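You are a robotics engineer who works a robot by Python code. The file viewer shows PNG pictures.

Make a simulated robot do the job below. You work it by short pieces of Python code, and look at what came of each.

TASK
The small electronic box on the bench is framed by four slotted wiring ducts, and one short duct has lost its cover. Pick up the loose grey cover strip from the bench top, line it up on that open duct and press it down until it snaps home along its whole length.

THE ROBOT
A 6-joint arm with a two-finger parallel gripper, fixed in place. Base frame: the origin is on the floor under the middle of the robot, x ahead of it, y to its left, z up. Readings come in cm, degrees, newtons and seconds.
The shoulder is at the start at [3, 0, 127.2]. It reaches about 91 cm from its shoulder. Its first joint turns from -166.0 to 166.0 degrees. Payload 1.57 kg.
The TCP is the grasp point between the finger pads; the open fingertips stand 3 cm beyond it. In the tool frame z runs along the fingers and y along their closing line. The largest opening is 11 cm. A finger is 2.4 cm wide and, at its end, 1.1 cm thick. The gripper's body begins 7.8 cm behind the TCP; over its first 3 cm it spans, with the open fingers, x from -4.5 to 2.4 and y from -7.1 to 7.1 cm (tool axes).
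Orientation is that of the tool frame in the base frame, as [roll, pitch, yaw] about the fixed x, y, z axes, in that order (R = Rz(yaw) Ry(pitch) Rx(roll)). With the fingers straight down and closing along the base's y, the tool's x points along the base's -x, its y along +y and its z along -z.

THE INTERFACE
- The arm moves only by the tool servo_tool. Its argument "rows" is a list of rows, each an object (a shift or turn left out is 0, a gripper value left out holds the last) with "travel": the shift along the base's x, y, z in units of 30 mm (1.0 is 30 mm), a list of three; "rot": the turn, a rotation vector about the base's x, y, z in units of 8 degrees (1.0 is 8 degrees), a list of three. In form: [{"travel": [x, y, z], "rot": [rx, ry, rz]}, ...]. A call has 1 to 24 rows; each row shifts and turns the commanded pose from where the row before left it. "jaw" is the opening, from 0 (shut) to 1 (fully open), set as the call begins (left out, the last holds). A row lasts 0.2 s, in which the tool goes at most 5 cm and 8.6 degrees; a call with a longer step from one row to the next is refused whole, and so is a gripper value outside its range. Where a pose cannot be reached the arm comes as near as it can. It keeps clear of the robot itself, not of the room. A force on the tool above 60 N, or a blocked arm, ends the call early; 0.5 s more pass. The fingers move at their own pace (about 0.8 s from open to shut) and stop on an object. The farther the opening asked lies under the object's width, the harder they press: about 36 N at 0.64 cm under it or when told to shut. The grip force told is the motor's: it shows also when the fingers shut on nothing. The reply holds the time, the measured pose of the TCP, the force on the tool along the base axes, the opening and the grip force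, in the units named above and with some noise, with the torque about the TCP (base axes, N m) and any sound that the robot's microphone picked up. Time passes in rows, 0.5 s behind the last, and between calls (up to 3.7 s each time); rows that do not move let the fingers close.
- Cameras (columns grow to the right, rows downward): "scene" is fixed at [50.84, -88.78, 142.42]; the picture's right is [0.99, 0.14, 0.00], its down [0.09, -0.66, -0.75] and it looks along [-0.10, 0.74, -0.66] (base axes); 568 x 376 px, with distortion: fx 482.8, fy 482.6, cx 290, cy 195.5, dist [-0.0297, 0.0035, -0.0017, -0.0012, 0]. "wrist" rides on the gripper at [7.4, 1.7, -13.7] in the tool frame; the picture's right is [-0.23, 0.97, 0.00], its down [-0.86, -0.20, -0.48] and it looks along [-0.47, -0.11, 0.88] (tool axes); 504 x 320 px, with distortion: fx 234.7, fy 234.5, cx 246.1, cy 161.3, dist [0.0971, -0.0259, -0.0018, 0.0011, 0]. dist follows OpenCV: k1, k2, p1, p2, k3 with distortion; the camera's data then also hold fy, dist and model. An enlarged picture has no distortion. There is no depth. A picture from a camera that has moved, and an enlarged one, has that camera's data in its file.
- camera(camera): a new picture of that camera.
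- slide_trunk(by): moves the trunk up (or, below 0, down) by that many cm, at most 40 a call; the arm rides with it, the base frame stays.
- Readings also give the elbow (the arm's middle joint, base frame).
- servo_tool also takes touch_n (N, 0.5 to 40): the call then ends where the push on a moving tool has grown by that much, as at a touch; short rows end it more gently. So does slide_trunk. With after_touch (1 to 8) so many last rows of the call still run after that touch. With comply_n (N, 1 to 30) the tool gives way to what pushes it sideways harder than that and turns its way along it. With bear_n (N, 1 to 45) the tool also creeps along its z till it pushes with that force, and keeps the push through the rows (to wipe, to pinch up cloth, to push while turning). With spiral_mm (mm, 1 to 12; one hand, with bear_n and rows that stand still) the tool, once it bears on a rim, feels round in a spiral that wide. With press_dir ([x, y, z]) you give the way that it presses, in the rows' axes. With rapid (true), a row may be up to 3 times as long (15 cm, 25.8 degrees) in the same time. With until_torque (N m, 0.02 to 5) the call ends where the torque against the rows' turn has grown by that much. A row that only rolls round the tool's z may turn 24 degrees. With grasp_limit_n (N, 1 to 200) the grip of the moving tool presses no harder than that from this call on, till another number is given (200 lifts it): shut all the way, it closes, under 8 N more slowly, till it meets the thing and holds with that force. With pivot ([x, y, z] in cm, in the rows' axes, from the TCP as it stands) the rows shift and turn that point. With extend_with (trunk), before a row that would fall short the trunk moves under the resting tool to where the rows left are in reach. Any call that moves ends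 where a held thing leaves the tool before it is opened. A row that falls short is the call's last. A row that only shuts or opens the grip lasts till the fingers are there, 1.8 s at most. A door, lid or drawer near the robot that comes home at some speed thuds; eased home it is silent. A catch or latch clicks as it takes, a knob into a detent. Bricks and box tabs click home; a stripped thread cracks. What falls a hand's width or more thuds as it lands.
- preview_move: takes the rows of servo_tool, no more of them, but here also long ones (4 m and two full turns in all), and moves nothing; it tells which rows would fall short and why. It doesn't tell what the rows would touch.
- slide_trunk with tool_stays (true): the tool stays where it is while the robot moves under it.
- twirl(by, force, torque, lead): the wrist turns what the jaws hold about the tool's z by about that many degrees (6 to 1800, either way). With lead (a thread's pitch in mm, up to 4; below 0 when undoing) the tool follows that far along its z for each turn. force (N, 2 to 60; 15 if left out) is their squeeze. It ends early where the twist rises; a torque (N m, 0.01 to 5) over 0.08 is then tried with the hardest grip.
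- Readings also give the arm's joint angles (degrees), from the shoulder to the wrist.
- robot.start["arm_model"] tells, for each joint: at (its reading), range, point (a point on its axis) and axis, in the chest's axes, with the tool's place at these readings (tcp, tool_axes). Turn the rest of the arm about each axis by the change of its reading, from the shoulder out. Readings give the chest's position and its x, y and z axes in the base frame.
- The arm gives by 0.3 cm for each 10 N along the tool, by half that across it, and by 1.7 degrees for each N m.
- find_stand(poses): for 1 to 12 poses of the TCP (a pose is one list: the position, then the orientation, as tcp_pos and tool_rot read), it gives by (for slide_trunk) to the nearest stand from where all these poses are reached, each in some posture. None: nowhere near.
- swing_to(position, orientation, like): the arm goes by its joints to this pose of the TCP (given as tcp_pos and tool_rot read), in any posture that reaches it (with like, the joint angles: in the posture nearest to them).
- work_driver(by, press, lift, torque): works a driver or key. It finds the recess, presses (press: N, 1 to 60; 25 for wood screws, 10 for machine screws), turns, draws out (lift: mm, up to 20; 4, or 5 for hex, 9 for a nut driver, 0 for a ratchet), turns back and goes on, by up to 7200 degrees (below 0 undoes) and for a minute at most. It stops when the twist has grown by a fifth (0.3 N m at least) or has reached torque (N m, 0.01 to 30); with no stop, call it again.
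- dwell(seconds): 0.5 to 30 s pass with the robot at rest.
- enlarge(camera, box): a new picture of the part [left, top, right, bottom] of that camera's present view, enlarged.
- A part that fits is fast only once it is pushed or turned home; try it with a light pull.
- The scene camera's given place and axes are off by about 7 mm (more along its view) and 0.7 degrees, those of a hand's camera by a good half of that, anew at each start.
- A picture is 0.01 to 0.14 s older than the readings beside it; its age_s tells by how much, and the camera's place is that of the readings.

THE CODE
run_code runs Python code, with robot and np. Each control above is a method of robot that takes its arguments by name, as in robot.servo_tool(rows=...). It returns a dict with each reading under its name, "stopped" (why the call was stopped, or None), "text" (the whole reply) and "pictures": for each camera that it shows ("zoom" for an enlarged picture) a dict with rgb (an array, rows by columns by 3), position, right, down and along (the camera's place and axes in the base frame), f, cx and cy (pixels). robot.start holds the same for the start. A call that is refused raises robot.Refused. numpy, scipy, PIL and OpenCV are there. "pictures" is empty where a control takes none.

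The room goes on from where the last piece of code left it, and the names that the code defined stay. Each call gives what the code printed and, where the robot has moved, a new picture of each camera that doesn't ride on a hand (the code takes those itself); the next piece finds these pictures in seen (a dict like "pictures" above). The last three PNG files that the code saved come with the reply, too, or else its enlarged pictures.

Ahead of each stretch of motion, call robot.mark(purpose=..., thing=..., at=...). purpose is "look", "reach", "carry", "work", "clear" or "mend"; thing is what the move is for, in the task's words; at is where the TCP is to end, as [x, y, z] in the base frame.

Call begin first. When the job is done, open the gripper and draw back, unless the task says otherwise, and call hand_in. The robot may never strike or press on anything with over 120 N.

Request:
begin()

```text
The code runs in /workdir/runs/start0.
t: 0.0
tcp_pos: [32.0, -31.69, 101.71]
tool_rot: [-180.0, 0.0, -180.0]
wrist_force: [0.5, 0.0, 0.1]
torque: [-0.01, -0.02, 0.01]
grip_width: 11.0
gripper_force: 0.1
joint angles: [47.5, 38.6, 0.0, 112.0, -8.7, 34.1, -56.2]
elbow: [19.33, -17.92, 151.79]
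trunk travel left (down, up): [-26.5, 32.5]
chest position: [-0.08, 0.03, 127.13]
chest axes: [[1.0, 0.0, 0.0], [0.0, 1.0, 0.0], [0.0, 0.0, 1.0]]
at 0 s; pictures: scene
```

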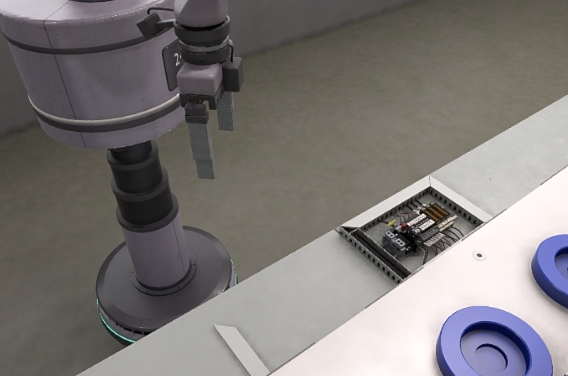

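```python
import numpy as np, cv2
from PIL import Image
print(robot.start.keys())
print({k:v for k,v in robot.start.items() if k not in ('pictures',)})
p=robot.start['pictures']['scene']
print({k:v for k,v in p.items() if k!='rgb'})
z1=robot.enlarge(camera='scene',box=[325,165,505,295])
z2=robot.enlarge(camera='scene',box=[180,290,310,376])
w=robot.camera(camera='wrist')
print(z1['text'])
for n,r in (('z1',z1['pictures']['zoom']),('z2',z2['pictures']['zoom']),('w0',w['pictures']['wrist'])):
    Image.fromarray(r['rgb']).save(n+'.png'); print(n,r['rgb'].shape,{k:v for k,v in r.items() if k!='rgb'})
```

```text
dict_keys(['stopped', 'text', 't', 'tcp_pos', 'tool_rot', 'wrist_force', 'torque', 'grip_width', 'gripper_force', 'joint angles', 'elbow', 'trunk travel left (down, up)', 'chest position', 'chest axes', 'pictures', 'arm_model'])
{'stopped': None, 'text': 't: 0.0\ntcp_pos: [32.0, -31.69, 101.71]\ntool_rot: [-180.0, 0.0, -180.0]\nwrist_force: [0.5, 0.0, 0.1]\ntorque: [-0.01, -0.02, 0.01]\ngrip_width: 11.0\ngripper_force: 0.1\njoint angles: [47.5, 38.6, 0.0, 112.0, -8.7, 34.1, -56.2]\nelbow: [19.33, -17.92, 151.79]\ntrunk travel left (down, up): [-26.5, 32.5]\nchest position: [-0.08, 0.03, 127.13]\nchest axes: [[1.0, 0.0, 0.0], [0.0, 1.0, 0.0], [0.0, 0.0, 1.0]]', 't': 0.0, 'tcp_pos': [32.0, -31.69, 101.71], 'tool_rot': [-180.0, 0.0, -180.0], 'wrist_force': [0.5, 0.0, 0.1], 'torque': [-0.01, -0.02, 0.01], 'grip_width': 11.0, 'gripper_force': 0.1, 'joint angles': [47.5, 38.6, 0.0, 112.0, -8.7, 34.1, -56.2], 'elbow': [19.33, -17.92, 151.79], 'trunk travel left (down, up)': [-26.5, 32.5], 'chest position': [-0.08, 0.03, 127.13], 'chest axes': [[1.0, 0.0, 0.0], [0.0, 1.0, 0.0], [0.0, 0.0, 1.0]], 'arm_model': {'at': [47.49, 38.65, 0.0, 111.97, -8.71, 34.06, -56.21], 'range':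 [[-164.0, 164.0], [-84.0, 118.0], [0.0, 0.0], [2.0, 147.0], [-164.0, 164.0], [-164.0, 164.0], [-172.0, 172.0]], 'point': [[3.0, 0.0, -16.19], [3.0, 0.0, 0.0], [7.34, -4.74, 8.04], [19.41, -17.9, 24.52], [24.92, -23.91, 17.48], [32.06, -31.71, -1.29], [32.06, -31.71, -8.29]], 'axis': [[0.0, 0.0, -1.0], [0.7372, 0.6757, 0.0], [0.0, 0.0, 0.0], [0.7372, 0.6757, 0.0], [0.3316, -0.3618, -0.8713], [0.7196, 0.4817, -0.5002], [0.0, -0.0001, -1.0]], 'slides': [False, False, False, False, False, False, False], 'tcp': [32.06, -31.71, -25.59], 'tool_axes': [[-1.0, -0.0001, 0.0], [-0.0001, 1.0, -0.0001], [0.0, -0.0001, -1.0]]}}
{'position': array([ 50.84, -88.78, 142.42]), 'right': array([0.9908, 0.1352, 0.    ]), 'down': array([ 0.0896, -0.6567, -0.7488]), 'along': array([-0.1012,  0.742 , -0.6627]), 'f': 482.8, 'cx': 290.0, 'cy': 195.5, 'fy': 482.6, 'dist': array([-0.0297,  0.0035, -0.0017, -0.0012,  0.    ]), 'model': 'radial', 'age_s': 0.086}
2.87 times; it has an f, cx and cy of its own
z1 (377, 568, 3) {'position': array([ 50.84, -88.78, 142.42]), 'right': array([0.9908, 0.1352, 0.    ]), 'down': array([ 0.0896, -0.6567, -0.7488]), 'along': array([-0.1012,  0.742 , -0.6627]), 'f': 1385.1, 'cx': -77.7, 'cy': 87.6, 'age_s': 0.086}
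z2 (377, 568, 3) {'position': array([ 50.84, -88.78, 142.42]), 'right': array([0.9908, 0.1352, 0.    ]), 'down': array([ 0.0896, -0.6567, -0.7488]), 'along': array([-0.1012,  0.742 , -0.6627]), 'f': 2085.7, 'cx': 479.0, 'cy': -409.3, 'age_s': 0.086}
w0 (320, 504, 3) {'position': array([ 24.82, -30.05, 115.26]), 'right': array([2.277e-01, 9.738e-01, 1.000e-04]), 'down': array([ 0.8552, -0.2001,  0.4781]), 'along': array([ 0.4655, -0.1087, -0.8784]), 'f': 234.7, 'cx': 246.1, 'cy': 161.3, 'fy': 234.5, 'dist': array([ 0.0971, -0.0259, -0.0018,  0.0011,  0.    ]), 'model': 'radial', 'age_s': 0.025}
at 0 s; pictures: z1.png, z2.png, w0.png
```

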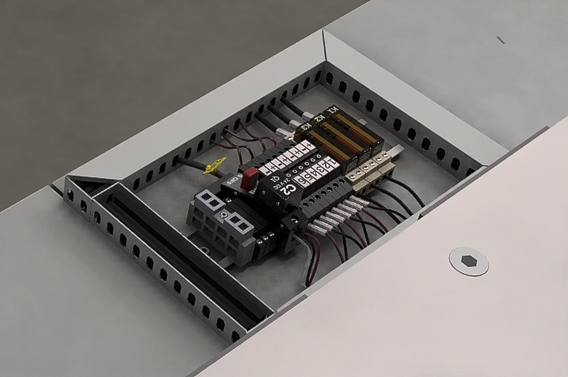

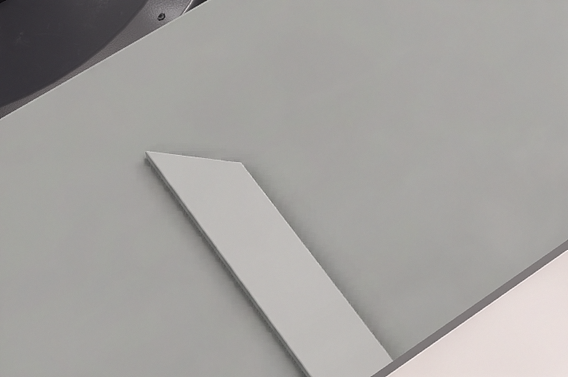

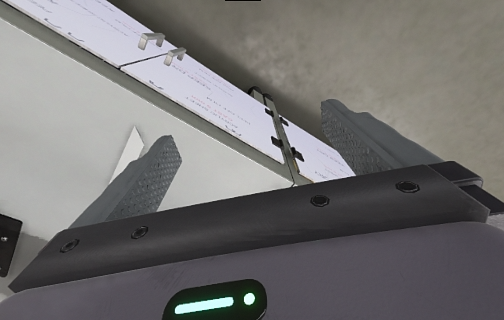

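```python
def up(r,n,s=2.5):
    im=Image.fromarray(r['rgb']); im=im.resize((int(im.width*s),int(im.height*s)),Image.LANCZOS); im.save(n+'.png')
S0=robot.start['pictures']['scene']; W0=w['pictures']['wrist']
up(S0,'s0',2.5); up(W0,'w0',3)
zw=robot.enlarge(camera='wrist',box=[60,100,210,200])['pictures']['zoom']
up(zw,'zw',2); print({k:v for k,v in zw.items() if k!='rgb'})
```

```text
{'position': array([ 24.82, -30.05, 115.26]), 'right': array([2.277e-01, 9.738e-01, 1.000e-04]), 'down': array([ 0.8552, -0.2001,  0.4781]), 'along': array([ 0.4655, -0.1087, -0.8784]), 'f': 753.4, 'cx': 595.1, 'cy': 195.0, 'age_s': 0.025}
at 0 s; pictures: s0.png, w0.png, zw.png
```

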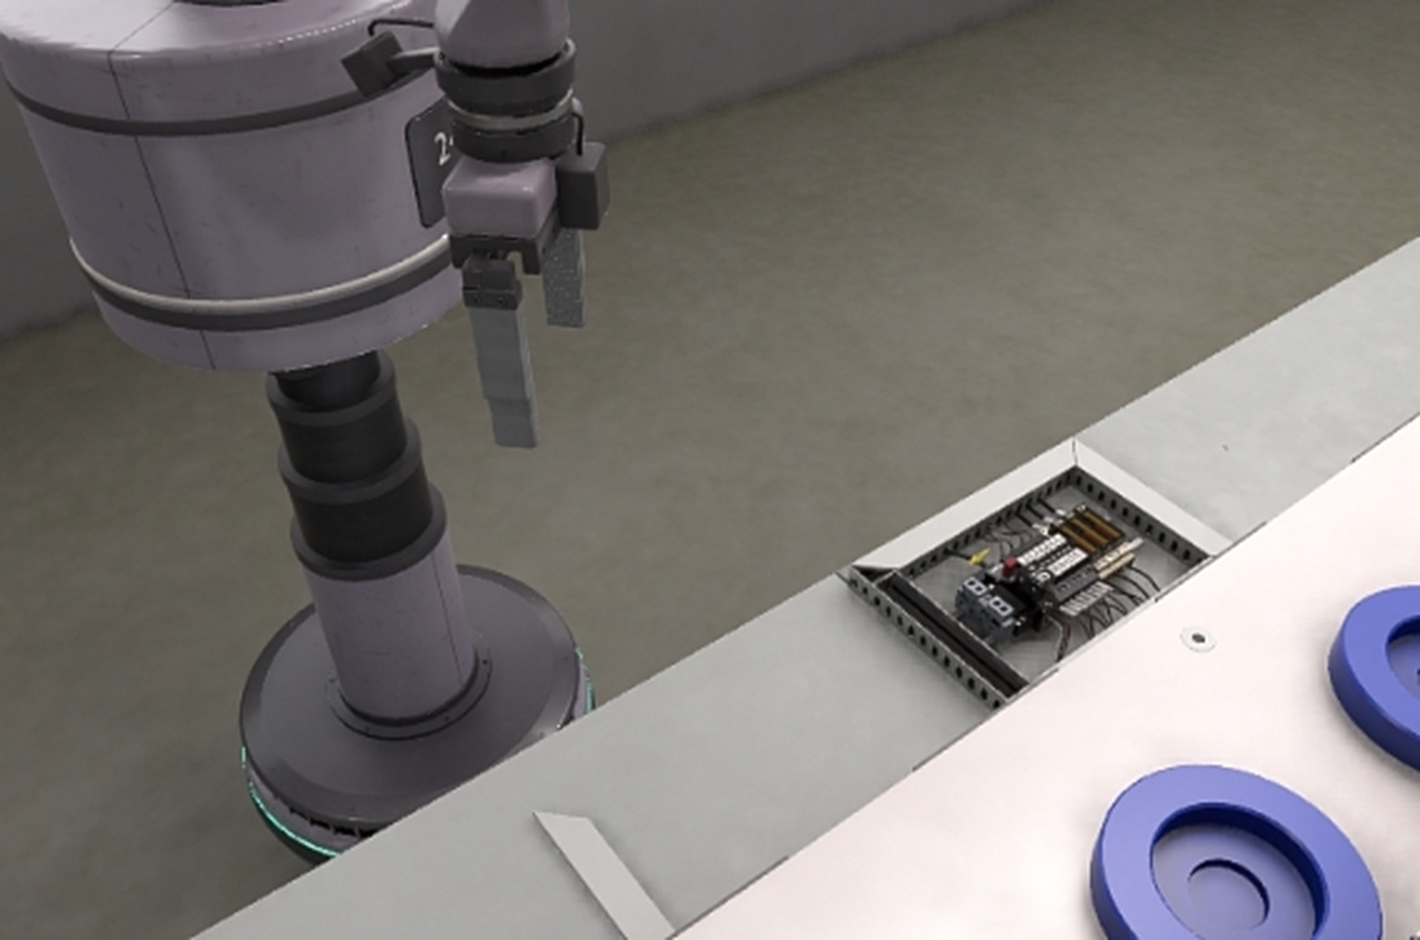

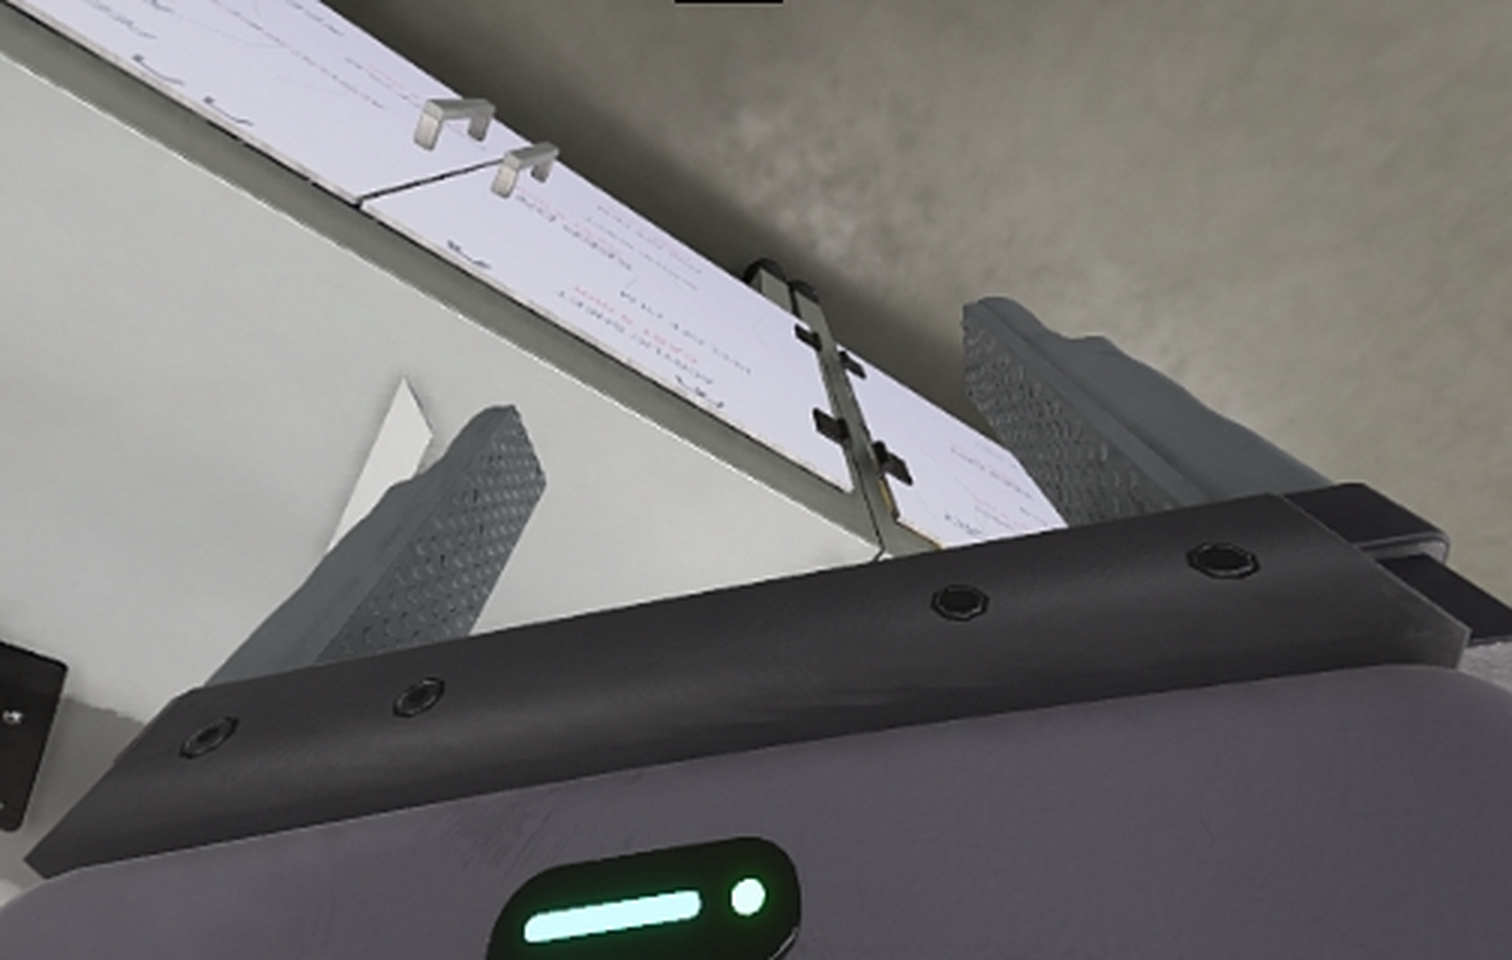

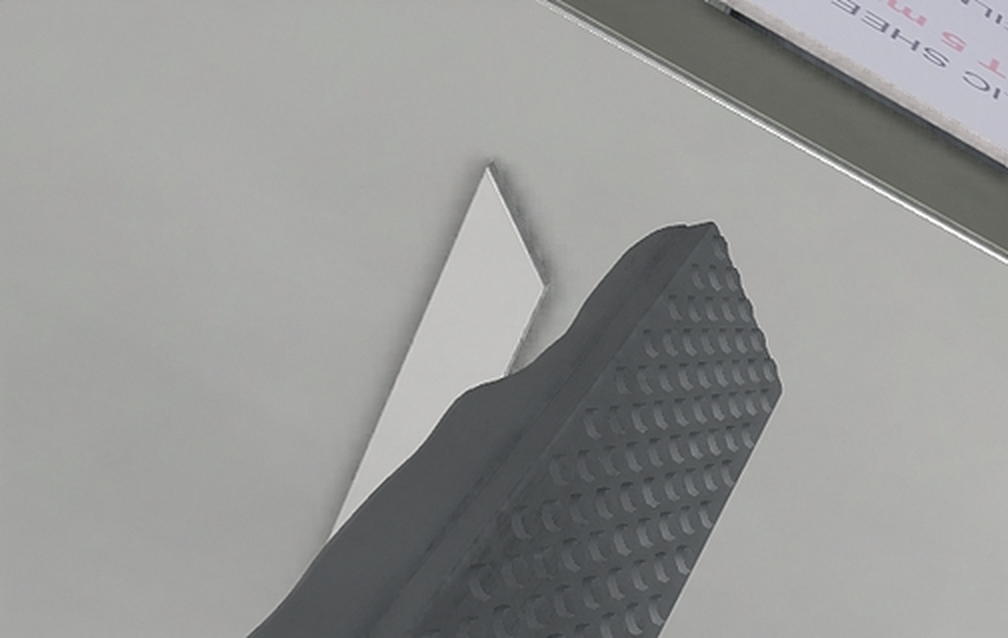

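```python
def ray(p,u,v):
    f=p['f']; fy=p.get('fy',f)
    if 'dist' in p and p['dist'] is not None:
        K=np.array([[f,0,p['cx']],[0,fy,p['cy']],[0,0,1.]])
        x,y=cv2.undistortPoints(np.array([[[u,v]]],float),K,np.array(p['dist'],float))[0,0]
    else: x=(u-p['cx'])/f; y=(v-p['cy'])/fy
    d=x*np.array(p['right'])+y*np.array(p['down'])+np.array(p['along'])
    return np.array(p['position'],float),d/np.linalg.norm(d)
def onz(p,u,v,z):
    o,d=ray(p,u,v); return o+d*(z-o[2])/d[2]
def tri(*rs):
    A=np.zeros((3,3));b=np.zeros(3)
    for o,d in rs:
        M=np.eye(3)-np.outer(d,d);A+=M;b+=M@o
    X=np.linalg.solve(A,b)
    return X,[np.linalg.norm(np.cross(X-o,d)) for o,d in rs]
def proj(p,X):
    X=np.atleast_2d(X)-np.array(p['position'])
    c=np.stack([X@np.array(p['right']),X@np.array(p['down']),X@np.array(p['along'])],1)
    f=p['f']; fy=p.get('fy',f)
    K=np.array([[f,0,p['cx']],[0,fy,p['cy']],[0,0,1.]])
    d=np.array(p['dist'],float) if p.get('dist') is not None else np.zeros(5)
    return cv2.projectPoints(c,np.zeros(3),np.zeros(3),K,d)[0][:,0]
np.set_printoptions(precision=2,suppress=True)
Z1=z1['pictures']['zoom'];Z2=z2['pictures']['zoom']
print(tri(ray(Z2,146,151.5),ray(zw,245,81.5)))
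print(tri(ray(Z2,242,163),ray(zw,273.5,144)))
za=robot.enlarge(camera='scene',box=[328,215,423,290])['pictures']['zoom']; up(za,'za',2.5)
zb=robot.enlarge(camera='scene',box=[405,168,500,231])['pictures']['zoom']; up(zb,'zb',2.5)
```

```text
(array([ 33.61, -49.62,  80.04]), [np.float64(0.2615311487651464), np.float64(0.26153114876515354)])
(array([ 37.04, -49.67,  80.1 ]), [np.float64(0.2514253638706099), np.float64(0.251425363870618)])
at 0 s; pictures: za.png, zb.png
```

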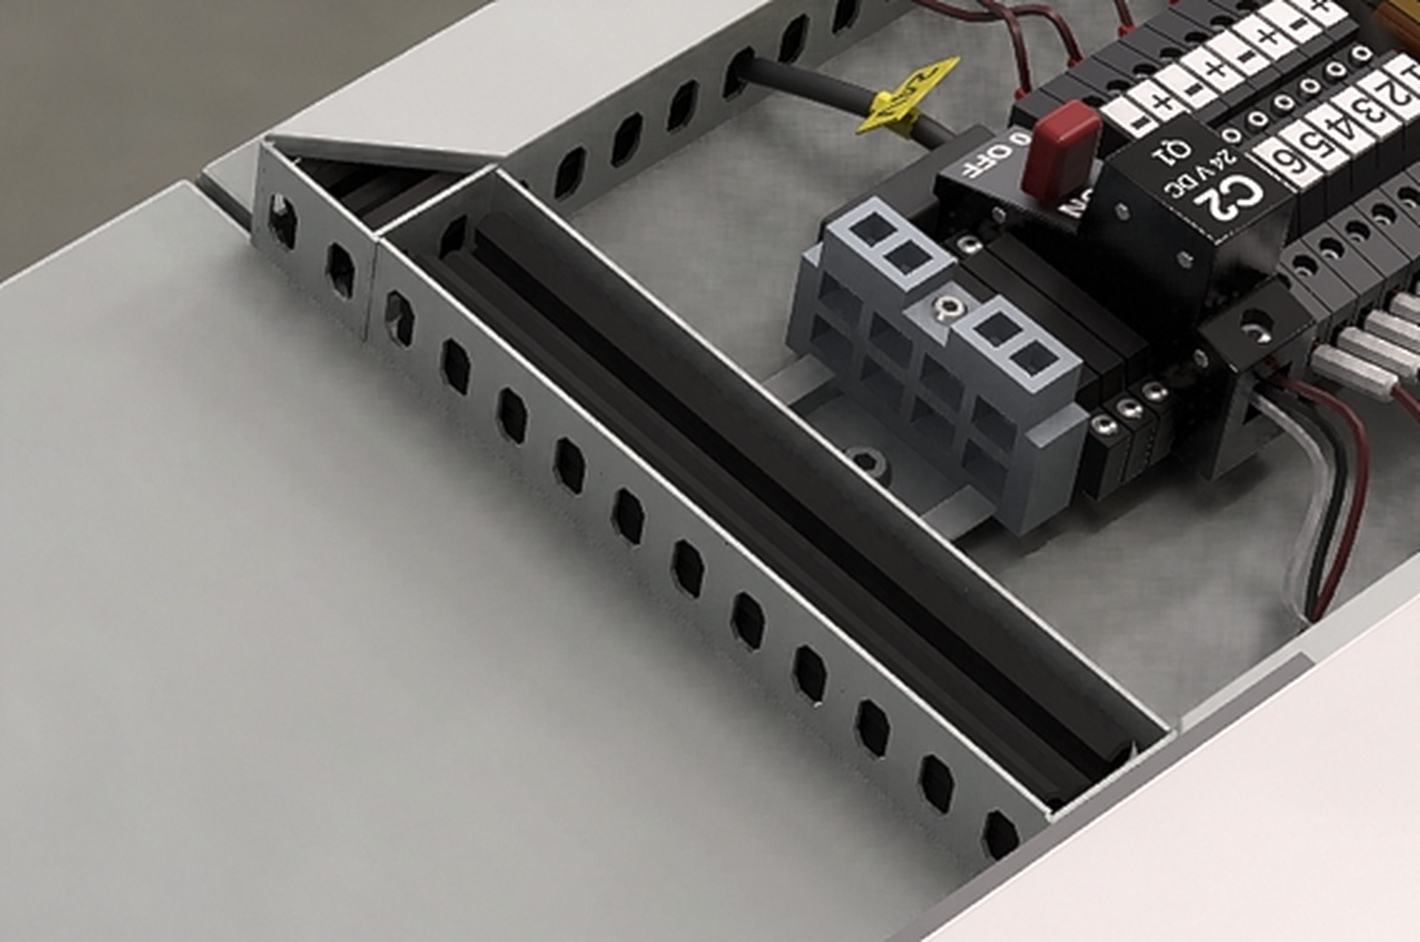

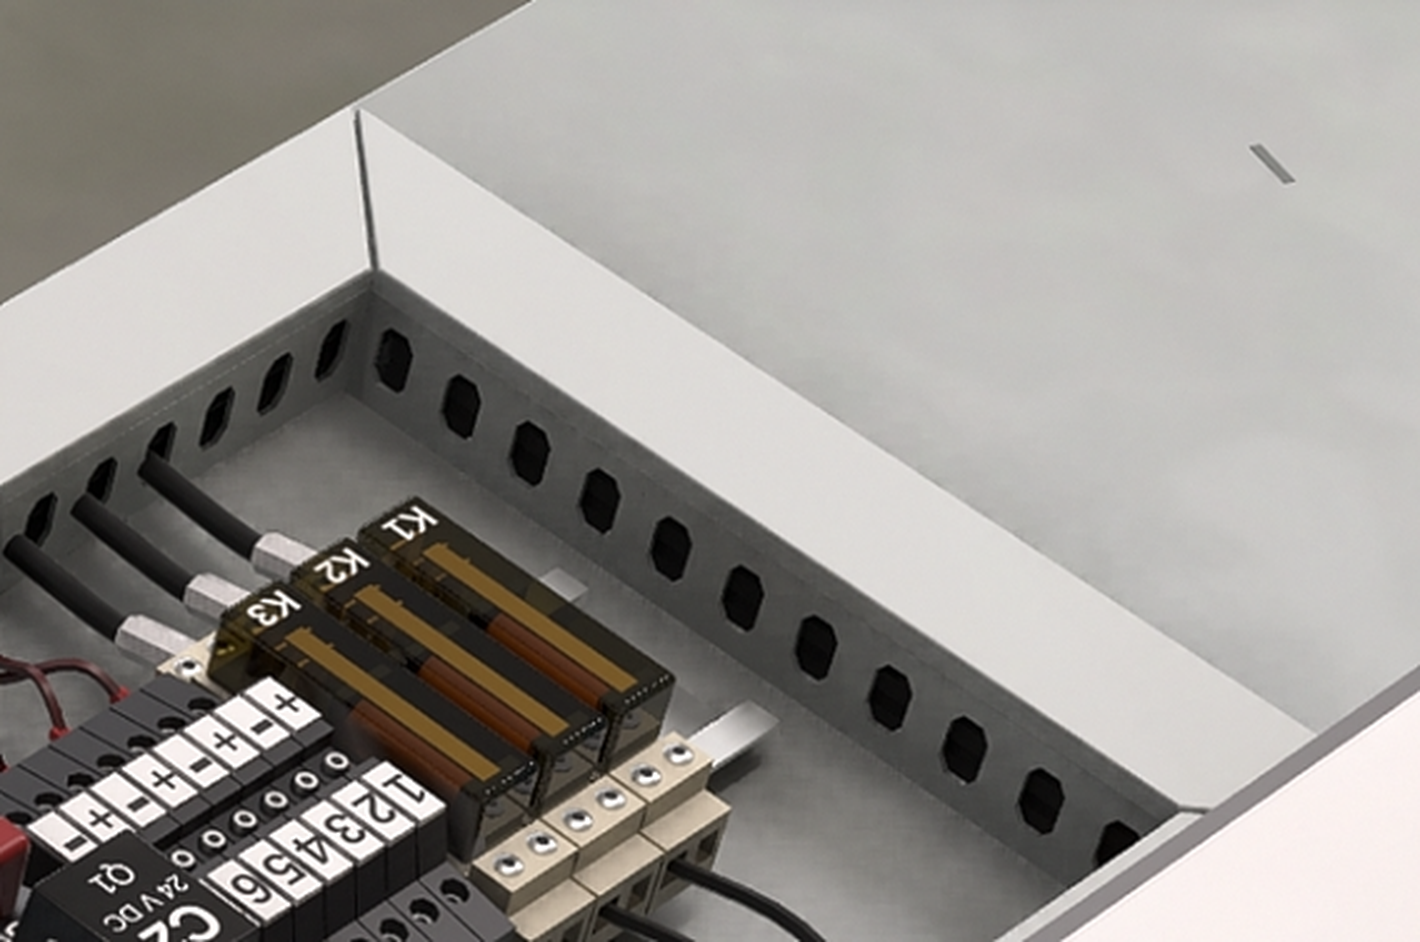

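```python
s=2.5
def P(p,u,v,z,s=2.5): return onz(p,(u+.5)/s-.5,(v+.5)/s-.5,z)
for z in (81.5,82):
    print('z',z)
    A=P(za,262,143,z);B=P(za,380,238,z);C=P(za,497,170,z);D=P(za,1052,820,z);E=P(za,1172,733,z)
    F=P(zb,358,108,z);G=P(zb,376,268,z);H=P(zb,1180,808,z)
    for n,q in zip('ABCDEFGH',(A,B,C,D,E,F,G,H)): print(n,q)
    for n,a,b in (('AB',A,B),('BC',B,C),('BD',B,D),('CE',C,E),('DE',D,E),('AF',A,F),('CG',C,G),('GH',G,H)):
        d=b-a; print(n,np.linalg.norm(d).round(2),np.degrees(np.arctan2(d[1],d[0])).round(1))
# wall height: vertical edge under B
Bb=P(za,364,338,79.7); print('Bb',Bb, [ (z,P(za,380,238,z)) for z in (81,81.5,82,82.5)])
print('strip')
a=onz(Z2,146,151.5,80.1);b=onz(Z2,242,163,80.1);c=onz(Z2,311,376,80.1);d=onz(Z2,392,361,80.1)
print(a,b,c,d, np.degrees(np.arctan2(*(c-a)[1::-1])),np.degrees(np.arctan2(*(d-b)[1::-1])))
print('bench edge',P(S0,190,938,79.7),P(S0,838,573,79.7),P(S0,1418,238,79.7))
print('bench edge w',P(W0,0,55,79.7,3),P(W0,880,552,79.7,3))
for z in (82,85,90,95,100,105,110):
    print(z,P(S0,675,938,z),P(S0,1418,412,z), P(S0,1198,638,z))
print('foot',P(W0,68,665,80,3),P(W0,15,830,80,3),P(W0,0,640,80,3))
```

```text
z 81.5
A [ 51.43 -27.6   81.5 ]
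B [ 53.18 -29.25  81.5 ]
C [ 54.76 -27.69  81.5 ]
D [ 62.1  -38.38  81.5 ]
E [ 63.69 -36.74  81.5 ]
F [ 68.35 -10.69  81.5 ]
G [ 68.32 -14.07  81.5 ]
H [ 77.17 -23.08  81.5 ]
AB 2.4 -43.4
BC 2.22 44.6
BD 12.77 -45.6
CE 12.71 -45.4
DE 2.29 45.9
AF 23.92 45.0
CG 19.21 45.1
GH 12.63 -45.5
z 82
A [ 51.43 -28.1   82.  ]
B [ 53.16 -29.74  82.  ]
C [ 54.73 -28.19  82.  ]
D [ 62.01 -38.79  82.  ]
E [ 63.59 -37.16  82.  ]
F [ 68.21 -11.33  82.  ]
G [ 68.18 -14.69  82.  ]
H [ 76.96 -23.62  82.  ]
AB 2.38 -43.4
BC 2.21 44.6
BD 12.66 -45.6
CE 12.61 -45.4
DE 2.27 45.9
AF 23.72 45.0
CG 19.05 45.1
GH 12.53 -45.5
Bb [ 53.11 -29.49  79.7 ] [(81, array([ 53.2 , -28.76,  81.  ])), (81.5, array([ 53.18, -29.25,  81.5 ])), (82, array([ 53.16, -29.74,  82.  ])), (82.5, array([ 53.14, -30.23,  82.5 ]))]
strip
[ 33.87 -49.55  80.1 ] [ 37.26 -49.55  80.1 ] [ 41.12 -56.86  80.1 ] [ 43.58 -56.01  80.1 ] -45.19339097443651 -45.626749504895706
bench edge [ 16.88 -59.92  79.7 ] [ 50.6  -26.54  79.7 ] [107.35  30.2   79.7 ]
bench edge w [ 17.46 -59.27  79.7 ] [ 50.09 -27.24  79.7 ]
82 [ 43.83 -57.33  82.  ] [96.85 -3.96 82.  ] [ 74.85 -31.71  82.  ]
85 [ 44.18 -58.89  85.  ] [94.57 -8.17 85.  ] [ 73.66 -34.55  85.  ]
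90 [ 44.76 -61.49  90.  ] [ 90.76 -15.19  90.  ] [ 71.67 -39.27  90.  ]
95 [ 45.34 -64.1   95.  ] [ 86.95 -22.21  95.  ] [ 69.68 -43.99  95.  ]
100 [ 45.92 -66.7  100.  ] [ 83.14 -29.23 100.  ] [ 67.7  -48.71 100.  ]
105 [ 46.5 -69.3 105. ] [ 79.34 -36.25 105.  ] [ 65.71 -53.44 105.  ]
110 [ 47.08 -71.9  110.  ] [ 75.53 -43.27 110.  ] [ 63.72 -58.16 110.  ]
foot [ 46.47 -77.79  80.  ] [ 59.04 -90.79  80.  ] [ 43.8 -80.2  80. ]
at 0 s; pictures: none, as the robot has not moved
```

```python
zc=robot.enlarge(camera='scene',box=[330,218,372,246])['pictures']['zoom']; up(zc,'zc',2.5)
zd=robot.enlarge(camera='scene',box=[205,316,250,346])['pictures']['zoom']; up(zd,'zd',2.5)
ze=robot.enlarge(camera='wrist',box=[110,120,160,152])['pictures']['zoom']; up(ze,'ze',2.5)
print(zc['f'],zd['f'],ze['f'])
```

```text
6462.5 5980.5 2355.6
at 0 s; pictures: zc.png, zd.png, ze.png
```

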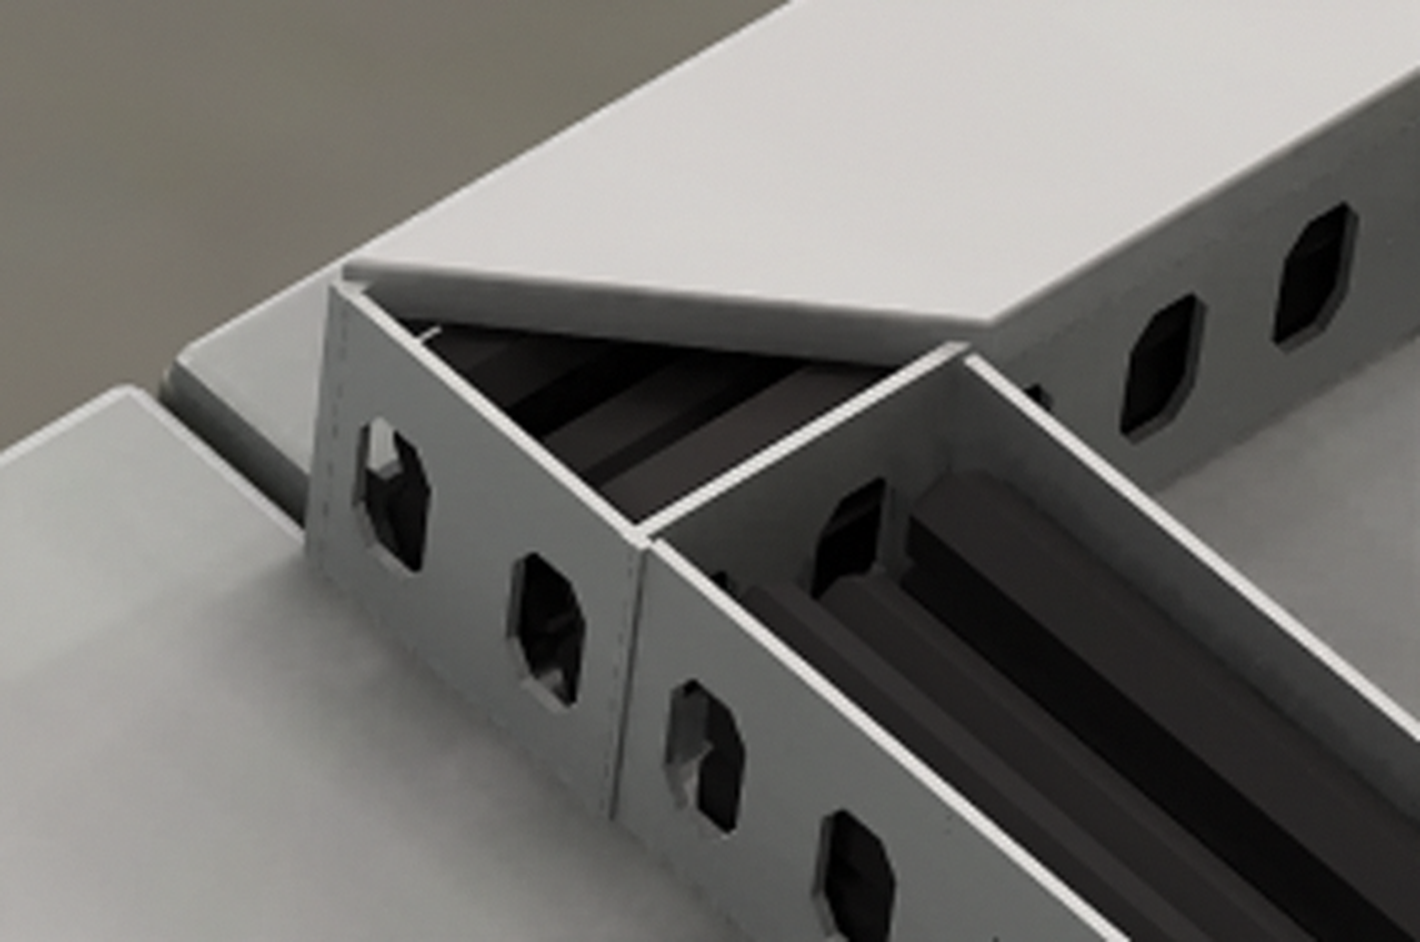

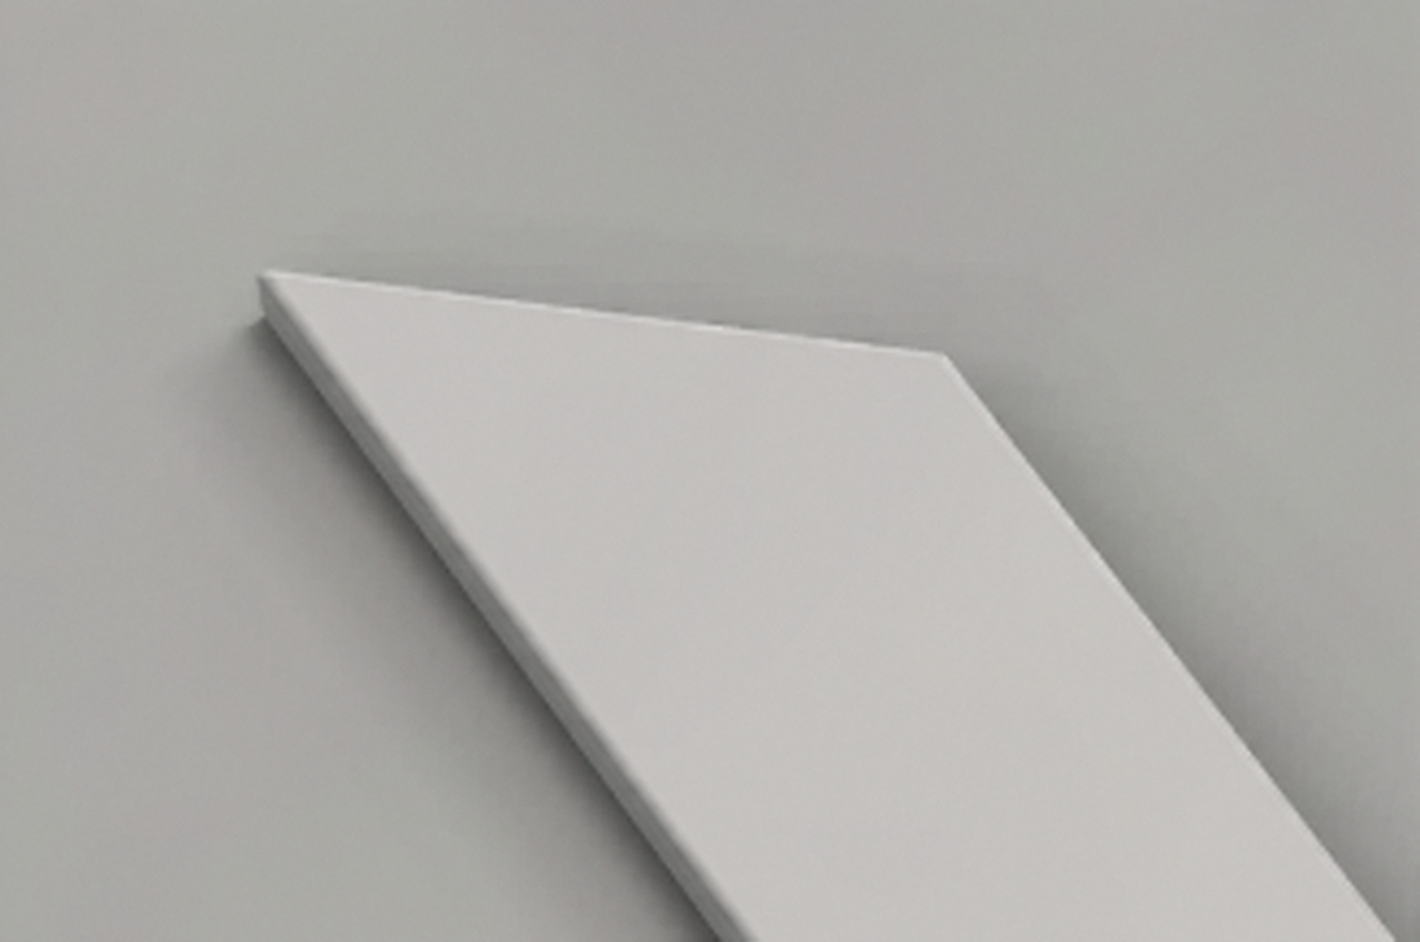

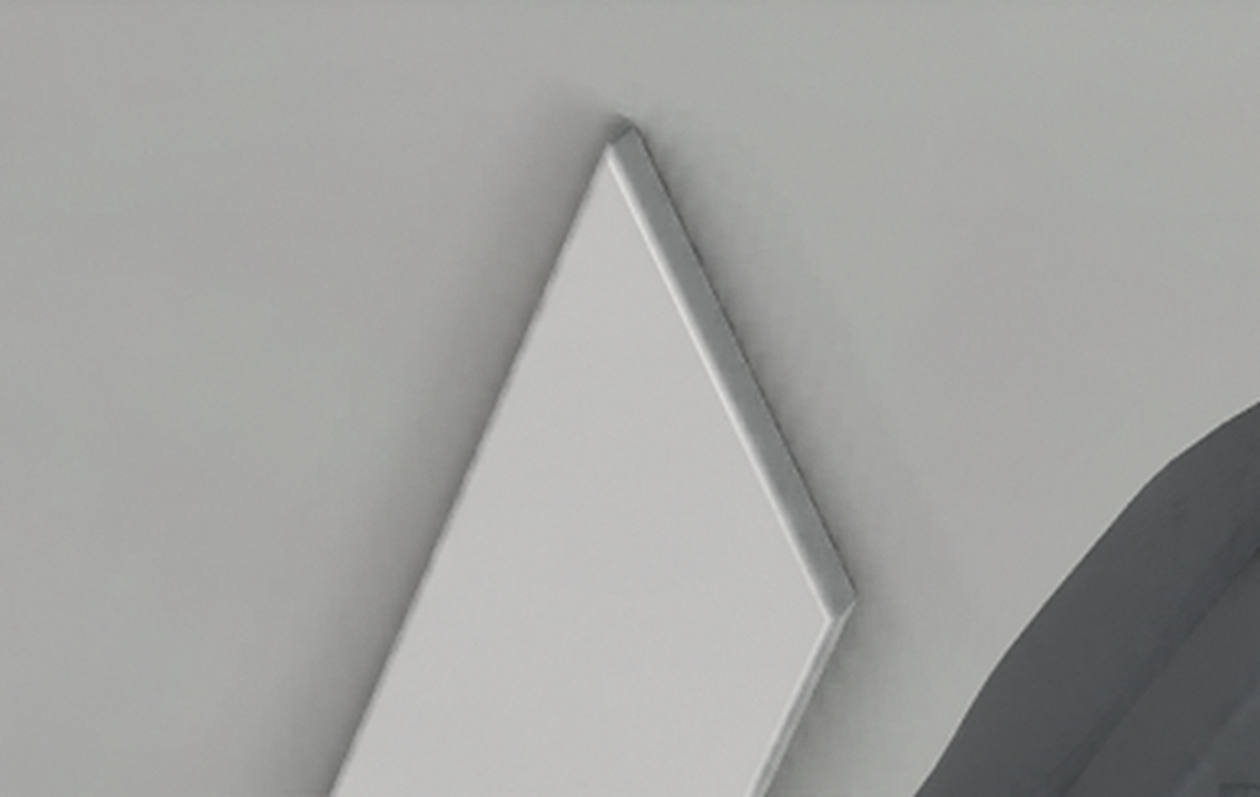

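```python
from scipy.spatial.transform import Rotation as Rot
def Rtool(head,tilt):
    # head: heading of strip (deg) away from robot; tilt: fingers lean towards that heading
    h=np.radians(head);t=np.radians(tilt)
    v=np.array([np.cos(h),np.sin(h),0]);u=np.array([-np.sin(h),np.cos(h),0])
    z=np.sin(t)*v+np.cos(t)*np.array([0,0,-1.]);y=u;x=np.cross(y,z)
    return np.stack([x,y,z],1)
def rpy(R): return Rot.from_matrix(R).as_euler('xyz',degrees=True)
def Rof(r): return Rot.from_euler('xyz',r['tool_rot'],degrees=True).as_matrix()
for t in (0,5,8,12):
    R=Rtool(-45.3,t)
    ps=[list(np.array([40.75,-54.9,79.8])-3*R[:,2])+list(rpy(R)), list(np.array([58.4,-33.2,81.5])-3*R[:,2])+list(rpy(R))]
    print(t,rpy(R),robot.find_stand(poses=[[float(a) for a in p] for p in ps])['text'])
for t in (10,15,20,25):
    R=Rtool(-45.3,t)
    ps=[list(np.array([63.2,-38.0,81.0])-3*R[:,2])+list(rpy(R))]
    print(t,robot.find_stand(poses=[[float(a) for a in p] for p in ps])['text'])
f0=robot.enlarge(camera='scene',box=[160,112,270,185])['pictures']['zoom']; up(f0,'f0',2.5)
f1=robot.enlarge(camera='wrist',box=[125,122,209,175])['pictures']['zoom']; up(f1,'f1',2.5)
f2=robot.enlarge(camera='wrist',box=[295,90,379,143])['pictures']['zoom']; up(f2,'f2',2.5)
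```

```text
0 [180.    0.  134.7] by: None
5 [180.    5.  134.7] by: None
8 [180.    8.  134.7] by: -20.0
12 [180.   12.  134.7] by: -20.0
10 by: None
15 by: None
20 by: -20.0
25 by: -20.0
at 0 s; pictures: scene, f0.png, f1.png, f2.png
```

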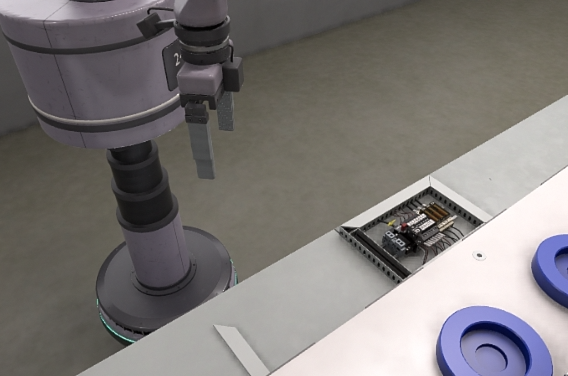

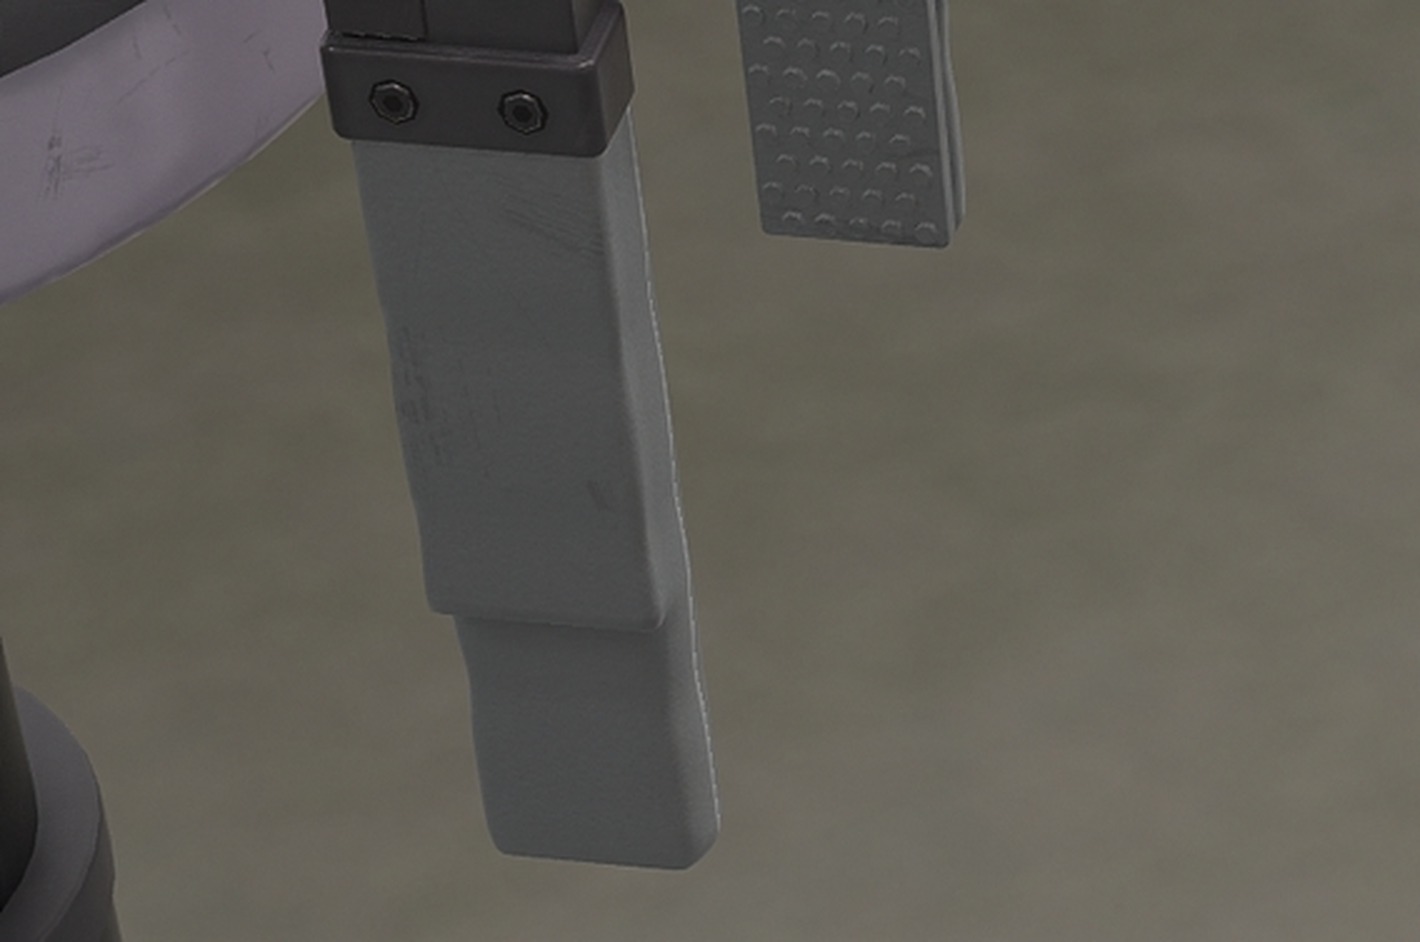

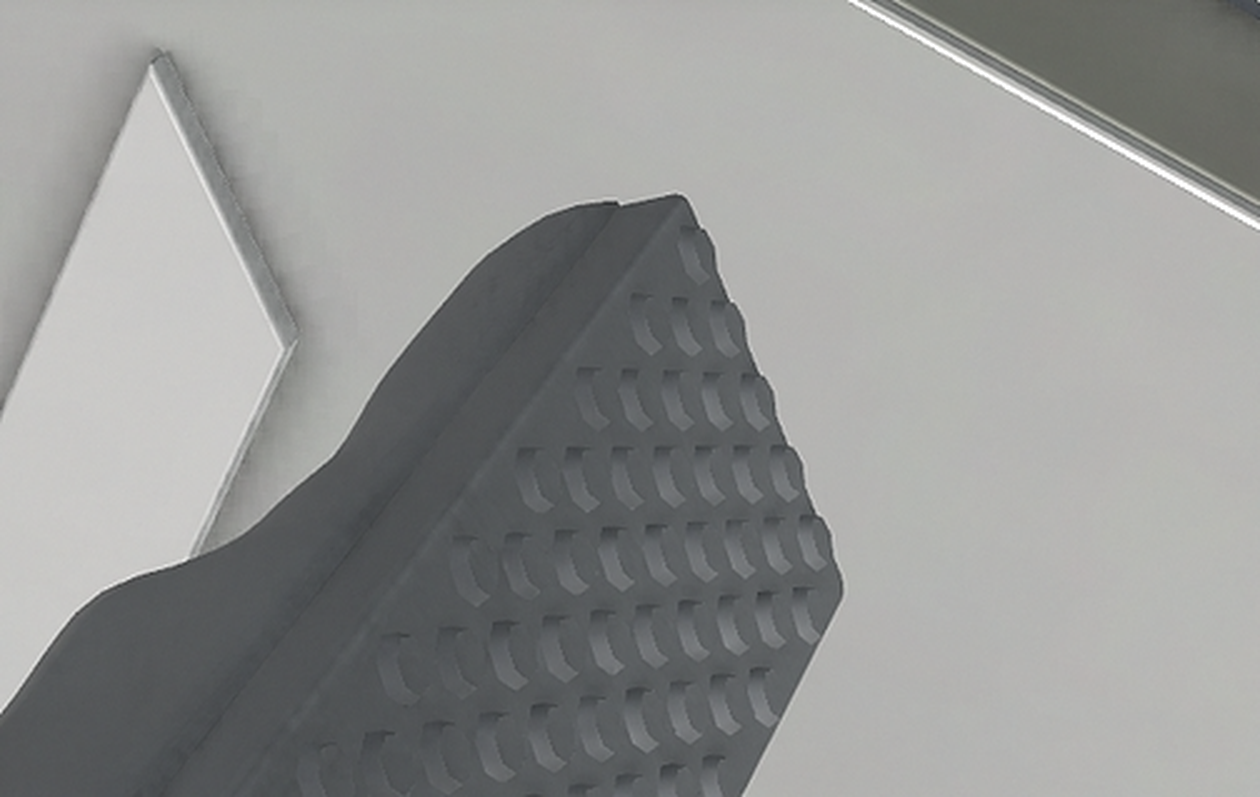

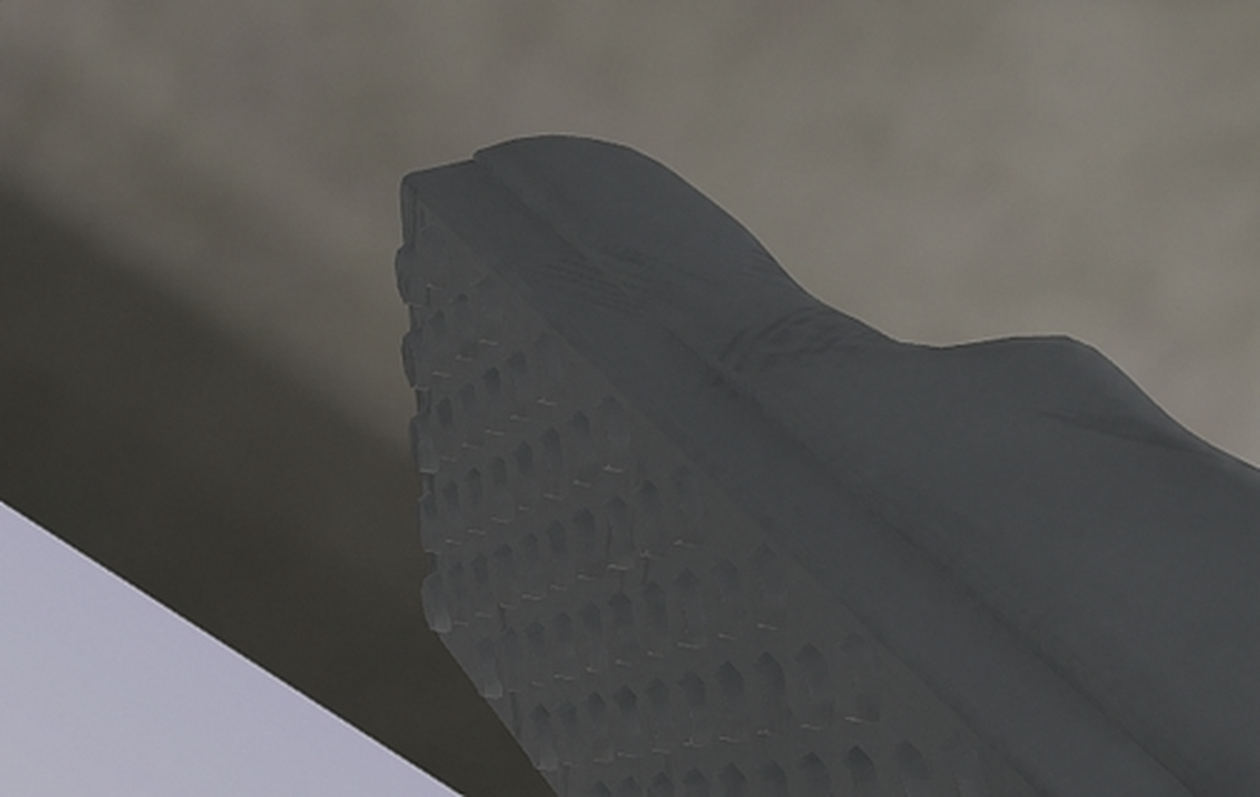

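```python
cur_p=np.array(robot.start['tcp_pos']);cur_R=Rof(robot.start)
def mkrows(p0,R0,p1,R1,n,ease=True):
    s=np.linspace(0,1,n+1)
    if ease and n>2: s=0.5*s+0.5*(3*s**2-2*s**3)
    ds=np.diff(s); dp=np.array(p1)-np.array(p0); rv=Rot.from_matrix(R1@R0.T).as_rotvec(degrees=True)
    return [{'travel':[float(a) for a in dp*d/3],'rot':[float(a) for a in rv*d/8]} for d in ds]
R=Rtool(-45.3,0)
d=np.array([37.75,-54.9,0]);d/=np.linalg.norm(d)
p1=np.array([3,0,102.8])+60*d
rows=mkrows(cur_p,cur_R,p1,R,1)+[{'travel':[float(a) for a in d*0.5/3]}]*16
r=robot.preview_move(rows=rows);print(r['text'])
for t,off in ((0,2),(0,3),(0,3.5),(0,4),(4,1),(4,2),(6,0.5),(6,1),(8,1),(10,0),(10,1)):
    R=Rtool(-45.3,t)
    ps=[list(np.array([40.75,-54.9,79.8])-3*R[:,2]-off*np.array([.707,-.707,0]))+list(rpy(R))]
    wr=np.array(ps[0][:3])-24.3*R[:,2]
    print(t,off,np.hypot(wr[0]-3,wr[1]).round(2),robot.find_stand(poses=[[float(a) for a in p] for p in ps])['text'])
```

```text
would fall short: row 15, 16, 17 (row 15: the arm is stretched; short by 0.6 cm and 0.0 degrees; no clear posture reaches the last pose from here; it does with the tool turned by [-21.0, -21.0, 0.0] degrees about the base axes; with extend_with the robot looks for a place from which the rows are in reach)
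0 2 64.66 by: None
0 3 63.68 by: None
0 3.5 63.19 by: None
0 4 62.7 by: -20.0
4 1 63.77 by: None
4 2 62.79 by: -20.0
6 0.5 63.33 by: None
6 1 62.84 by: -20.0
8 1 61.91 by: -20.0
10 0 61.97 by: -20.0
10 1 60.99 by: -20.0
at 0 s; pictures: scene
```

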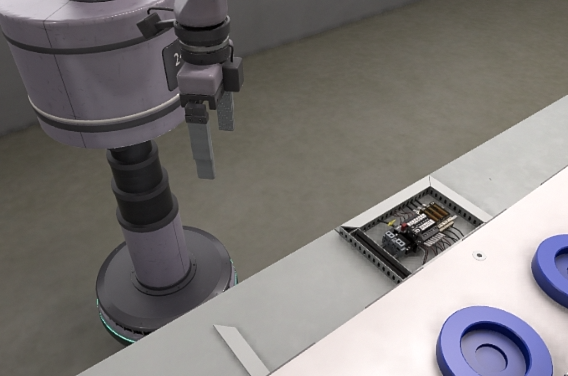

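```python
LOG=[]
def show(r):
    LOG.append(r); print(r['text'])
R1=Rtool(-45.3,6)
vv=np.array([np.cos(np.radians(-45.3)),np.sin(np.radians(-45.3)),0]);uu=np.array([-vv[1],vv[0],0])
grasp=np.array([40.75,-54.9,79.8])-3*R1[:,2]-0.5*vv
p1=grasp.copy();p1[2]=97.5
rows=mkrows(cur_p,cur_R,p1,R1,10)
print(robot.preview_move(rows=rows)['text'])
robot.mark(purpose='reach',thing='loose grey cover strip',at=[float(a) for a in grasp])
r=robot.servo_tool(rows=rows,jaw=0.45);show(r)
cmd_p,cmd_R=p1,R1
r1=robot.camera(camera='wrist');W1=r1['pictures']['wrist'];up(W1,'w1',3);print(r1['text'])
```

```text
every row is in reach
t: 2.4
tcp_pos: [39.88, -54.18, 97.33]
tool_rot: [179.7, 5.5, 134.7]
wrist_force: [-0.9, 0.0, -0.7]
torque: [-0.01, -0.01, -0.03]
grip_width: 4.93
gripper_force: 0.1
joint angles: [56.2, 73.0, 0.0, 46.2, -16.1, 65.0, -29.4]
elbow: [21.91, -28.06, 133.55]
joints allow a turn about the tool's z of: [200.0, -140.0]
trunk travel left (down, up): [-26.5, 32.5]
chest position: [-0.07, 0.01, 127.13]
chest axes: [[1.0, 0.0, -0.0001], [0.0, 1.0, 0.0002], [0.0001, -0.0002, 1.0]]
taken
at 2 s; pictures: scene, w1.png
```

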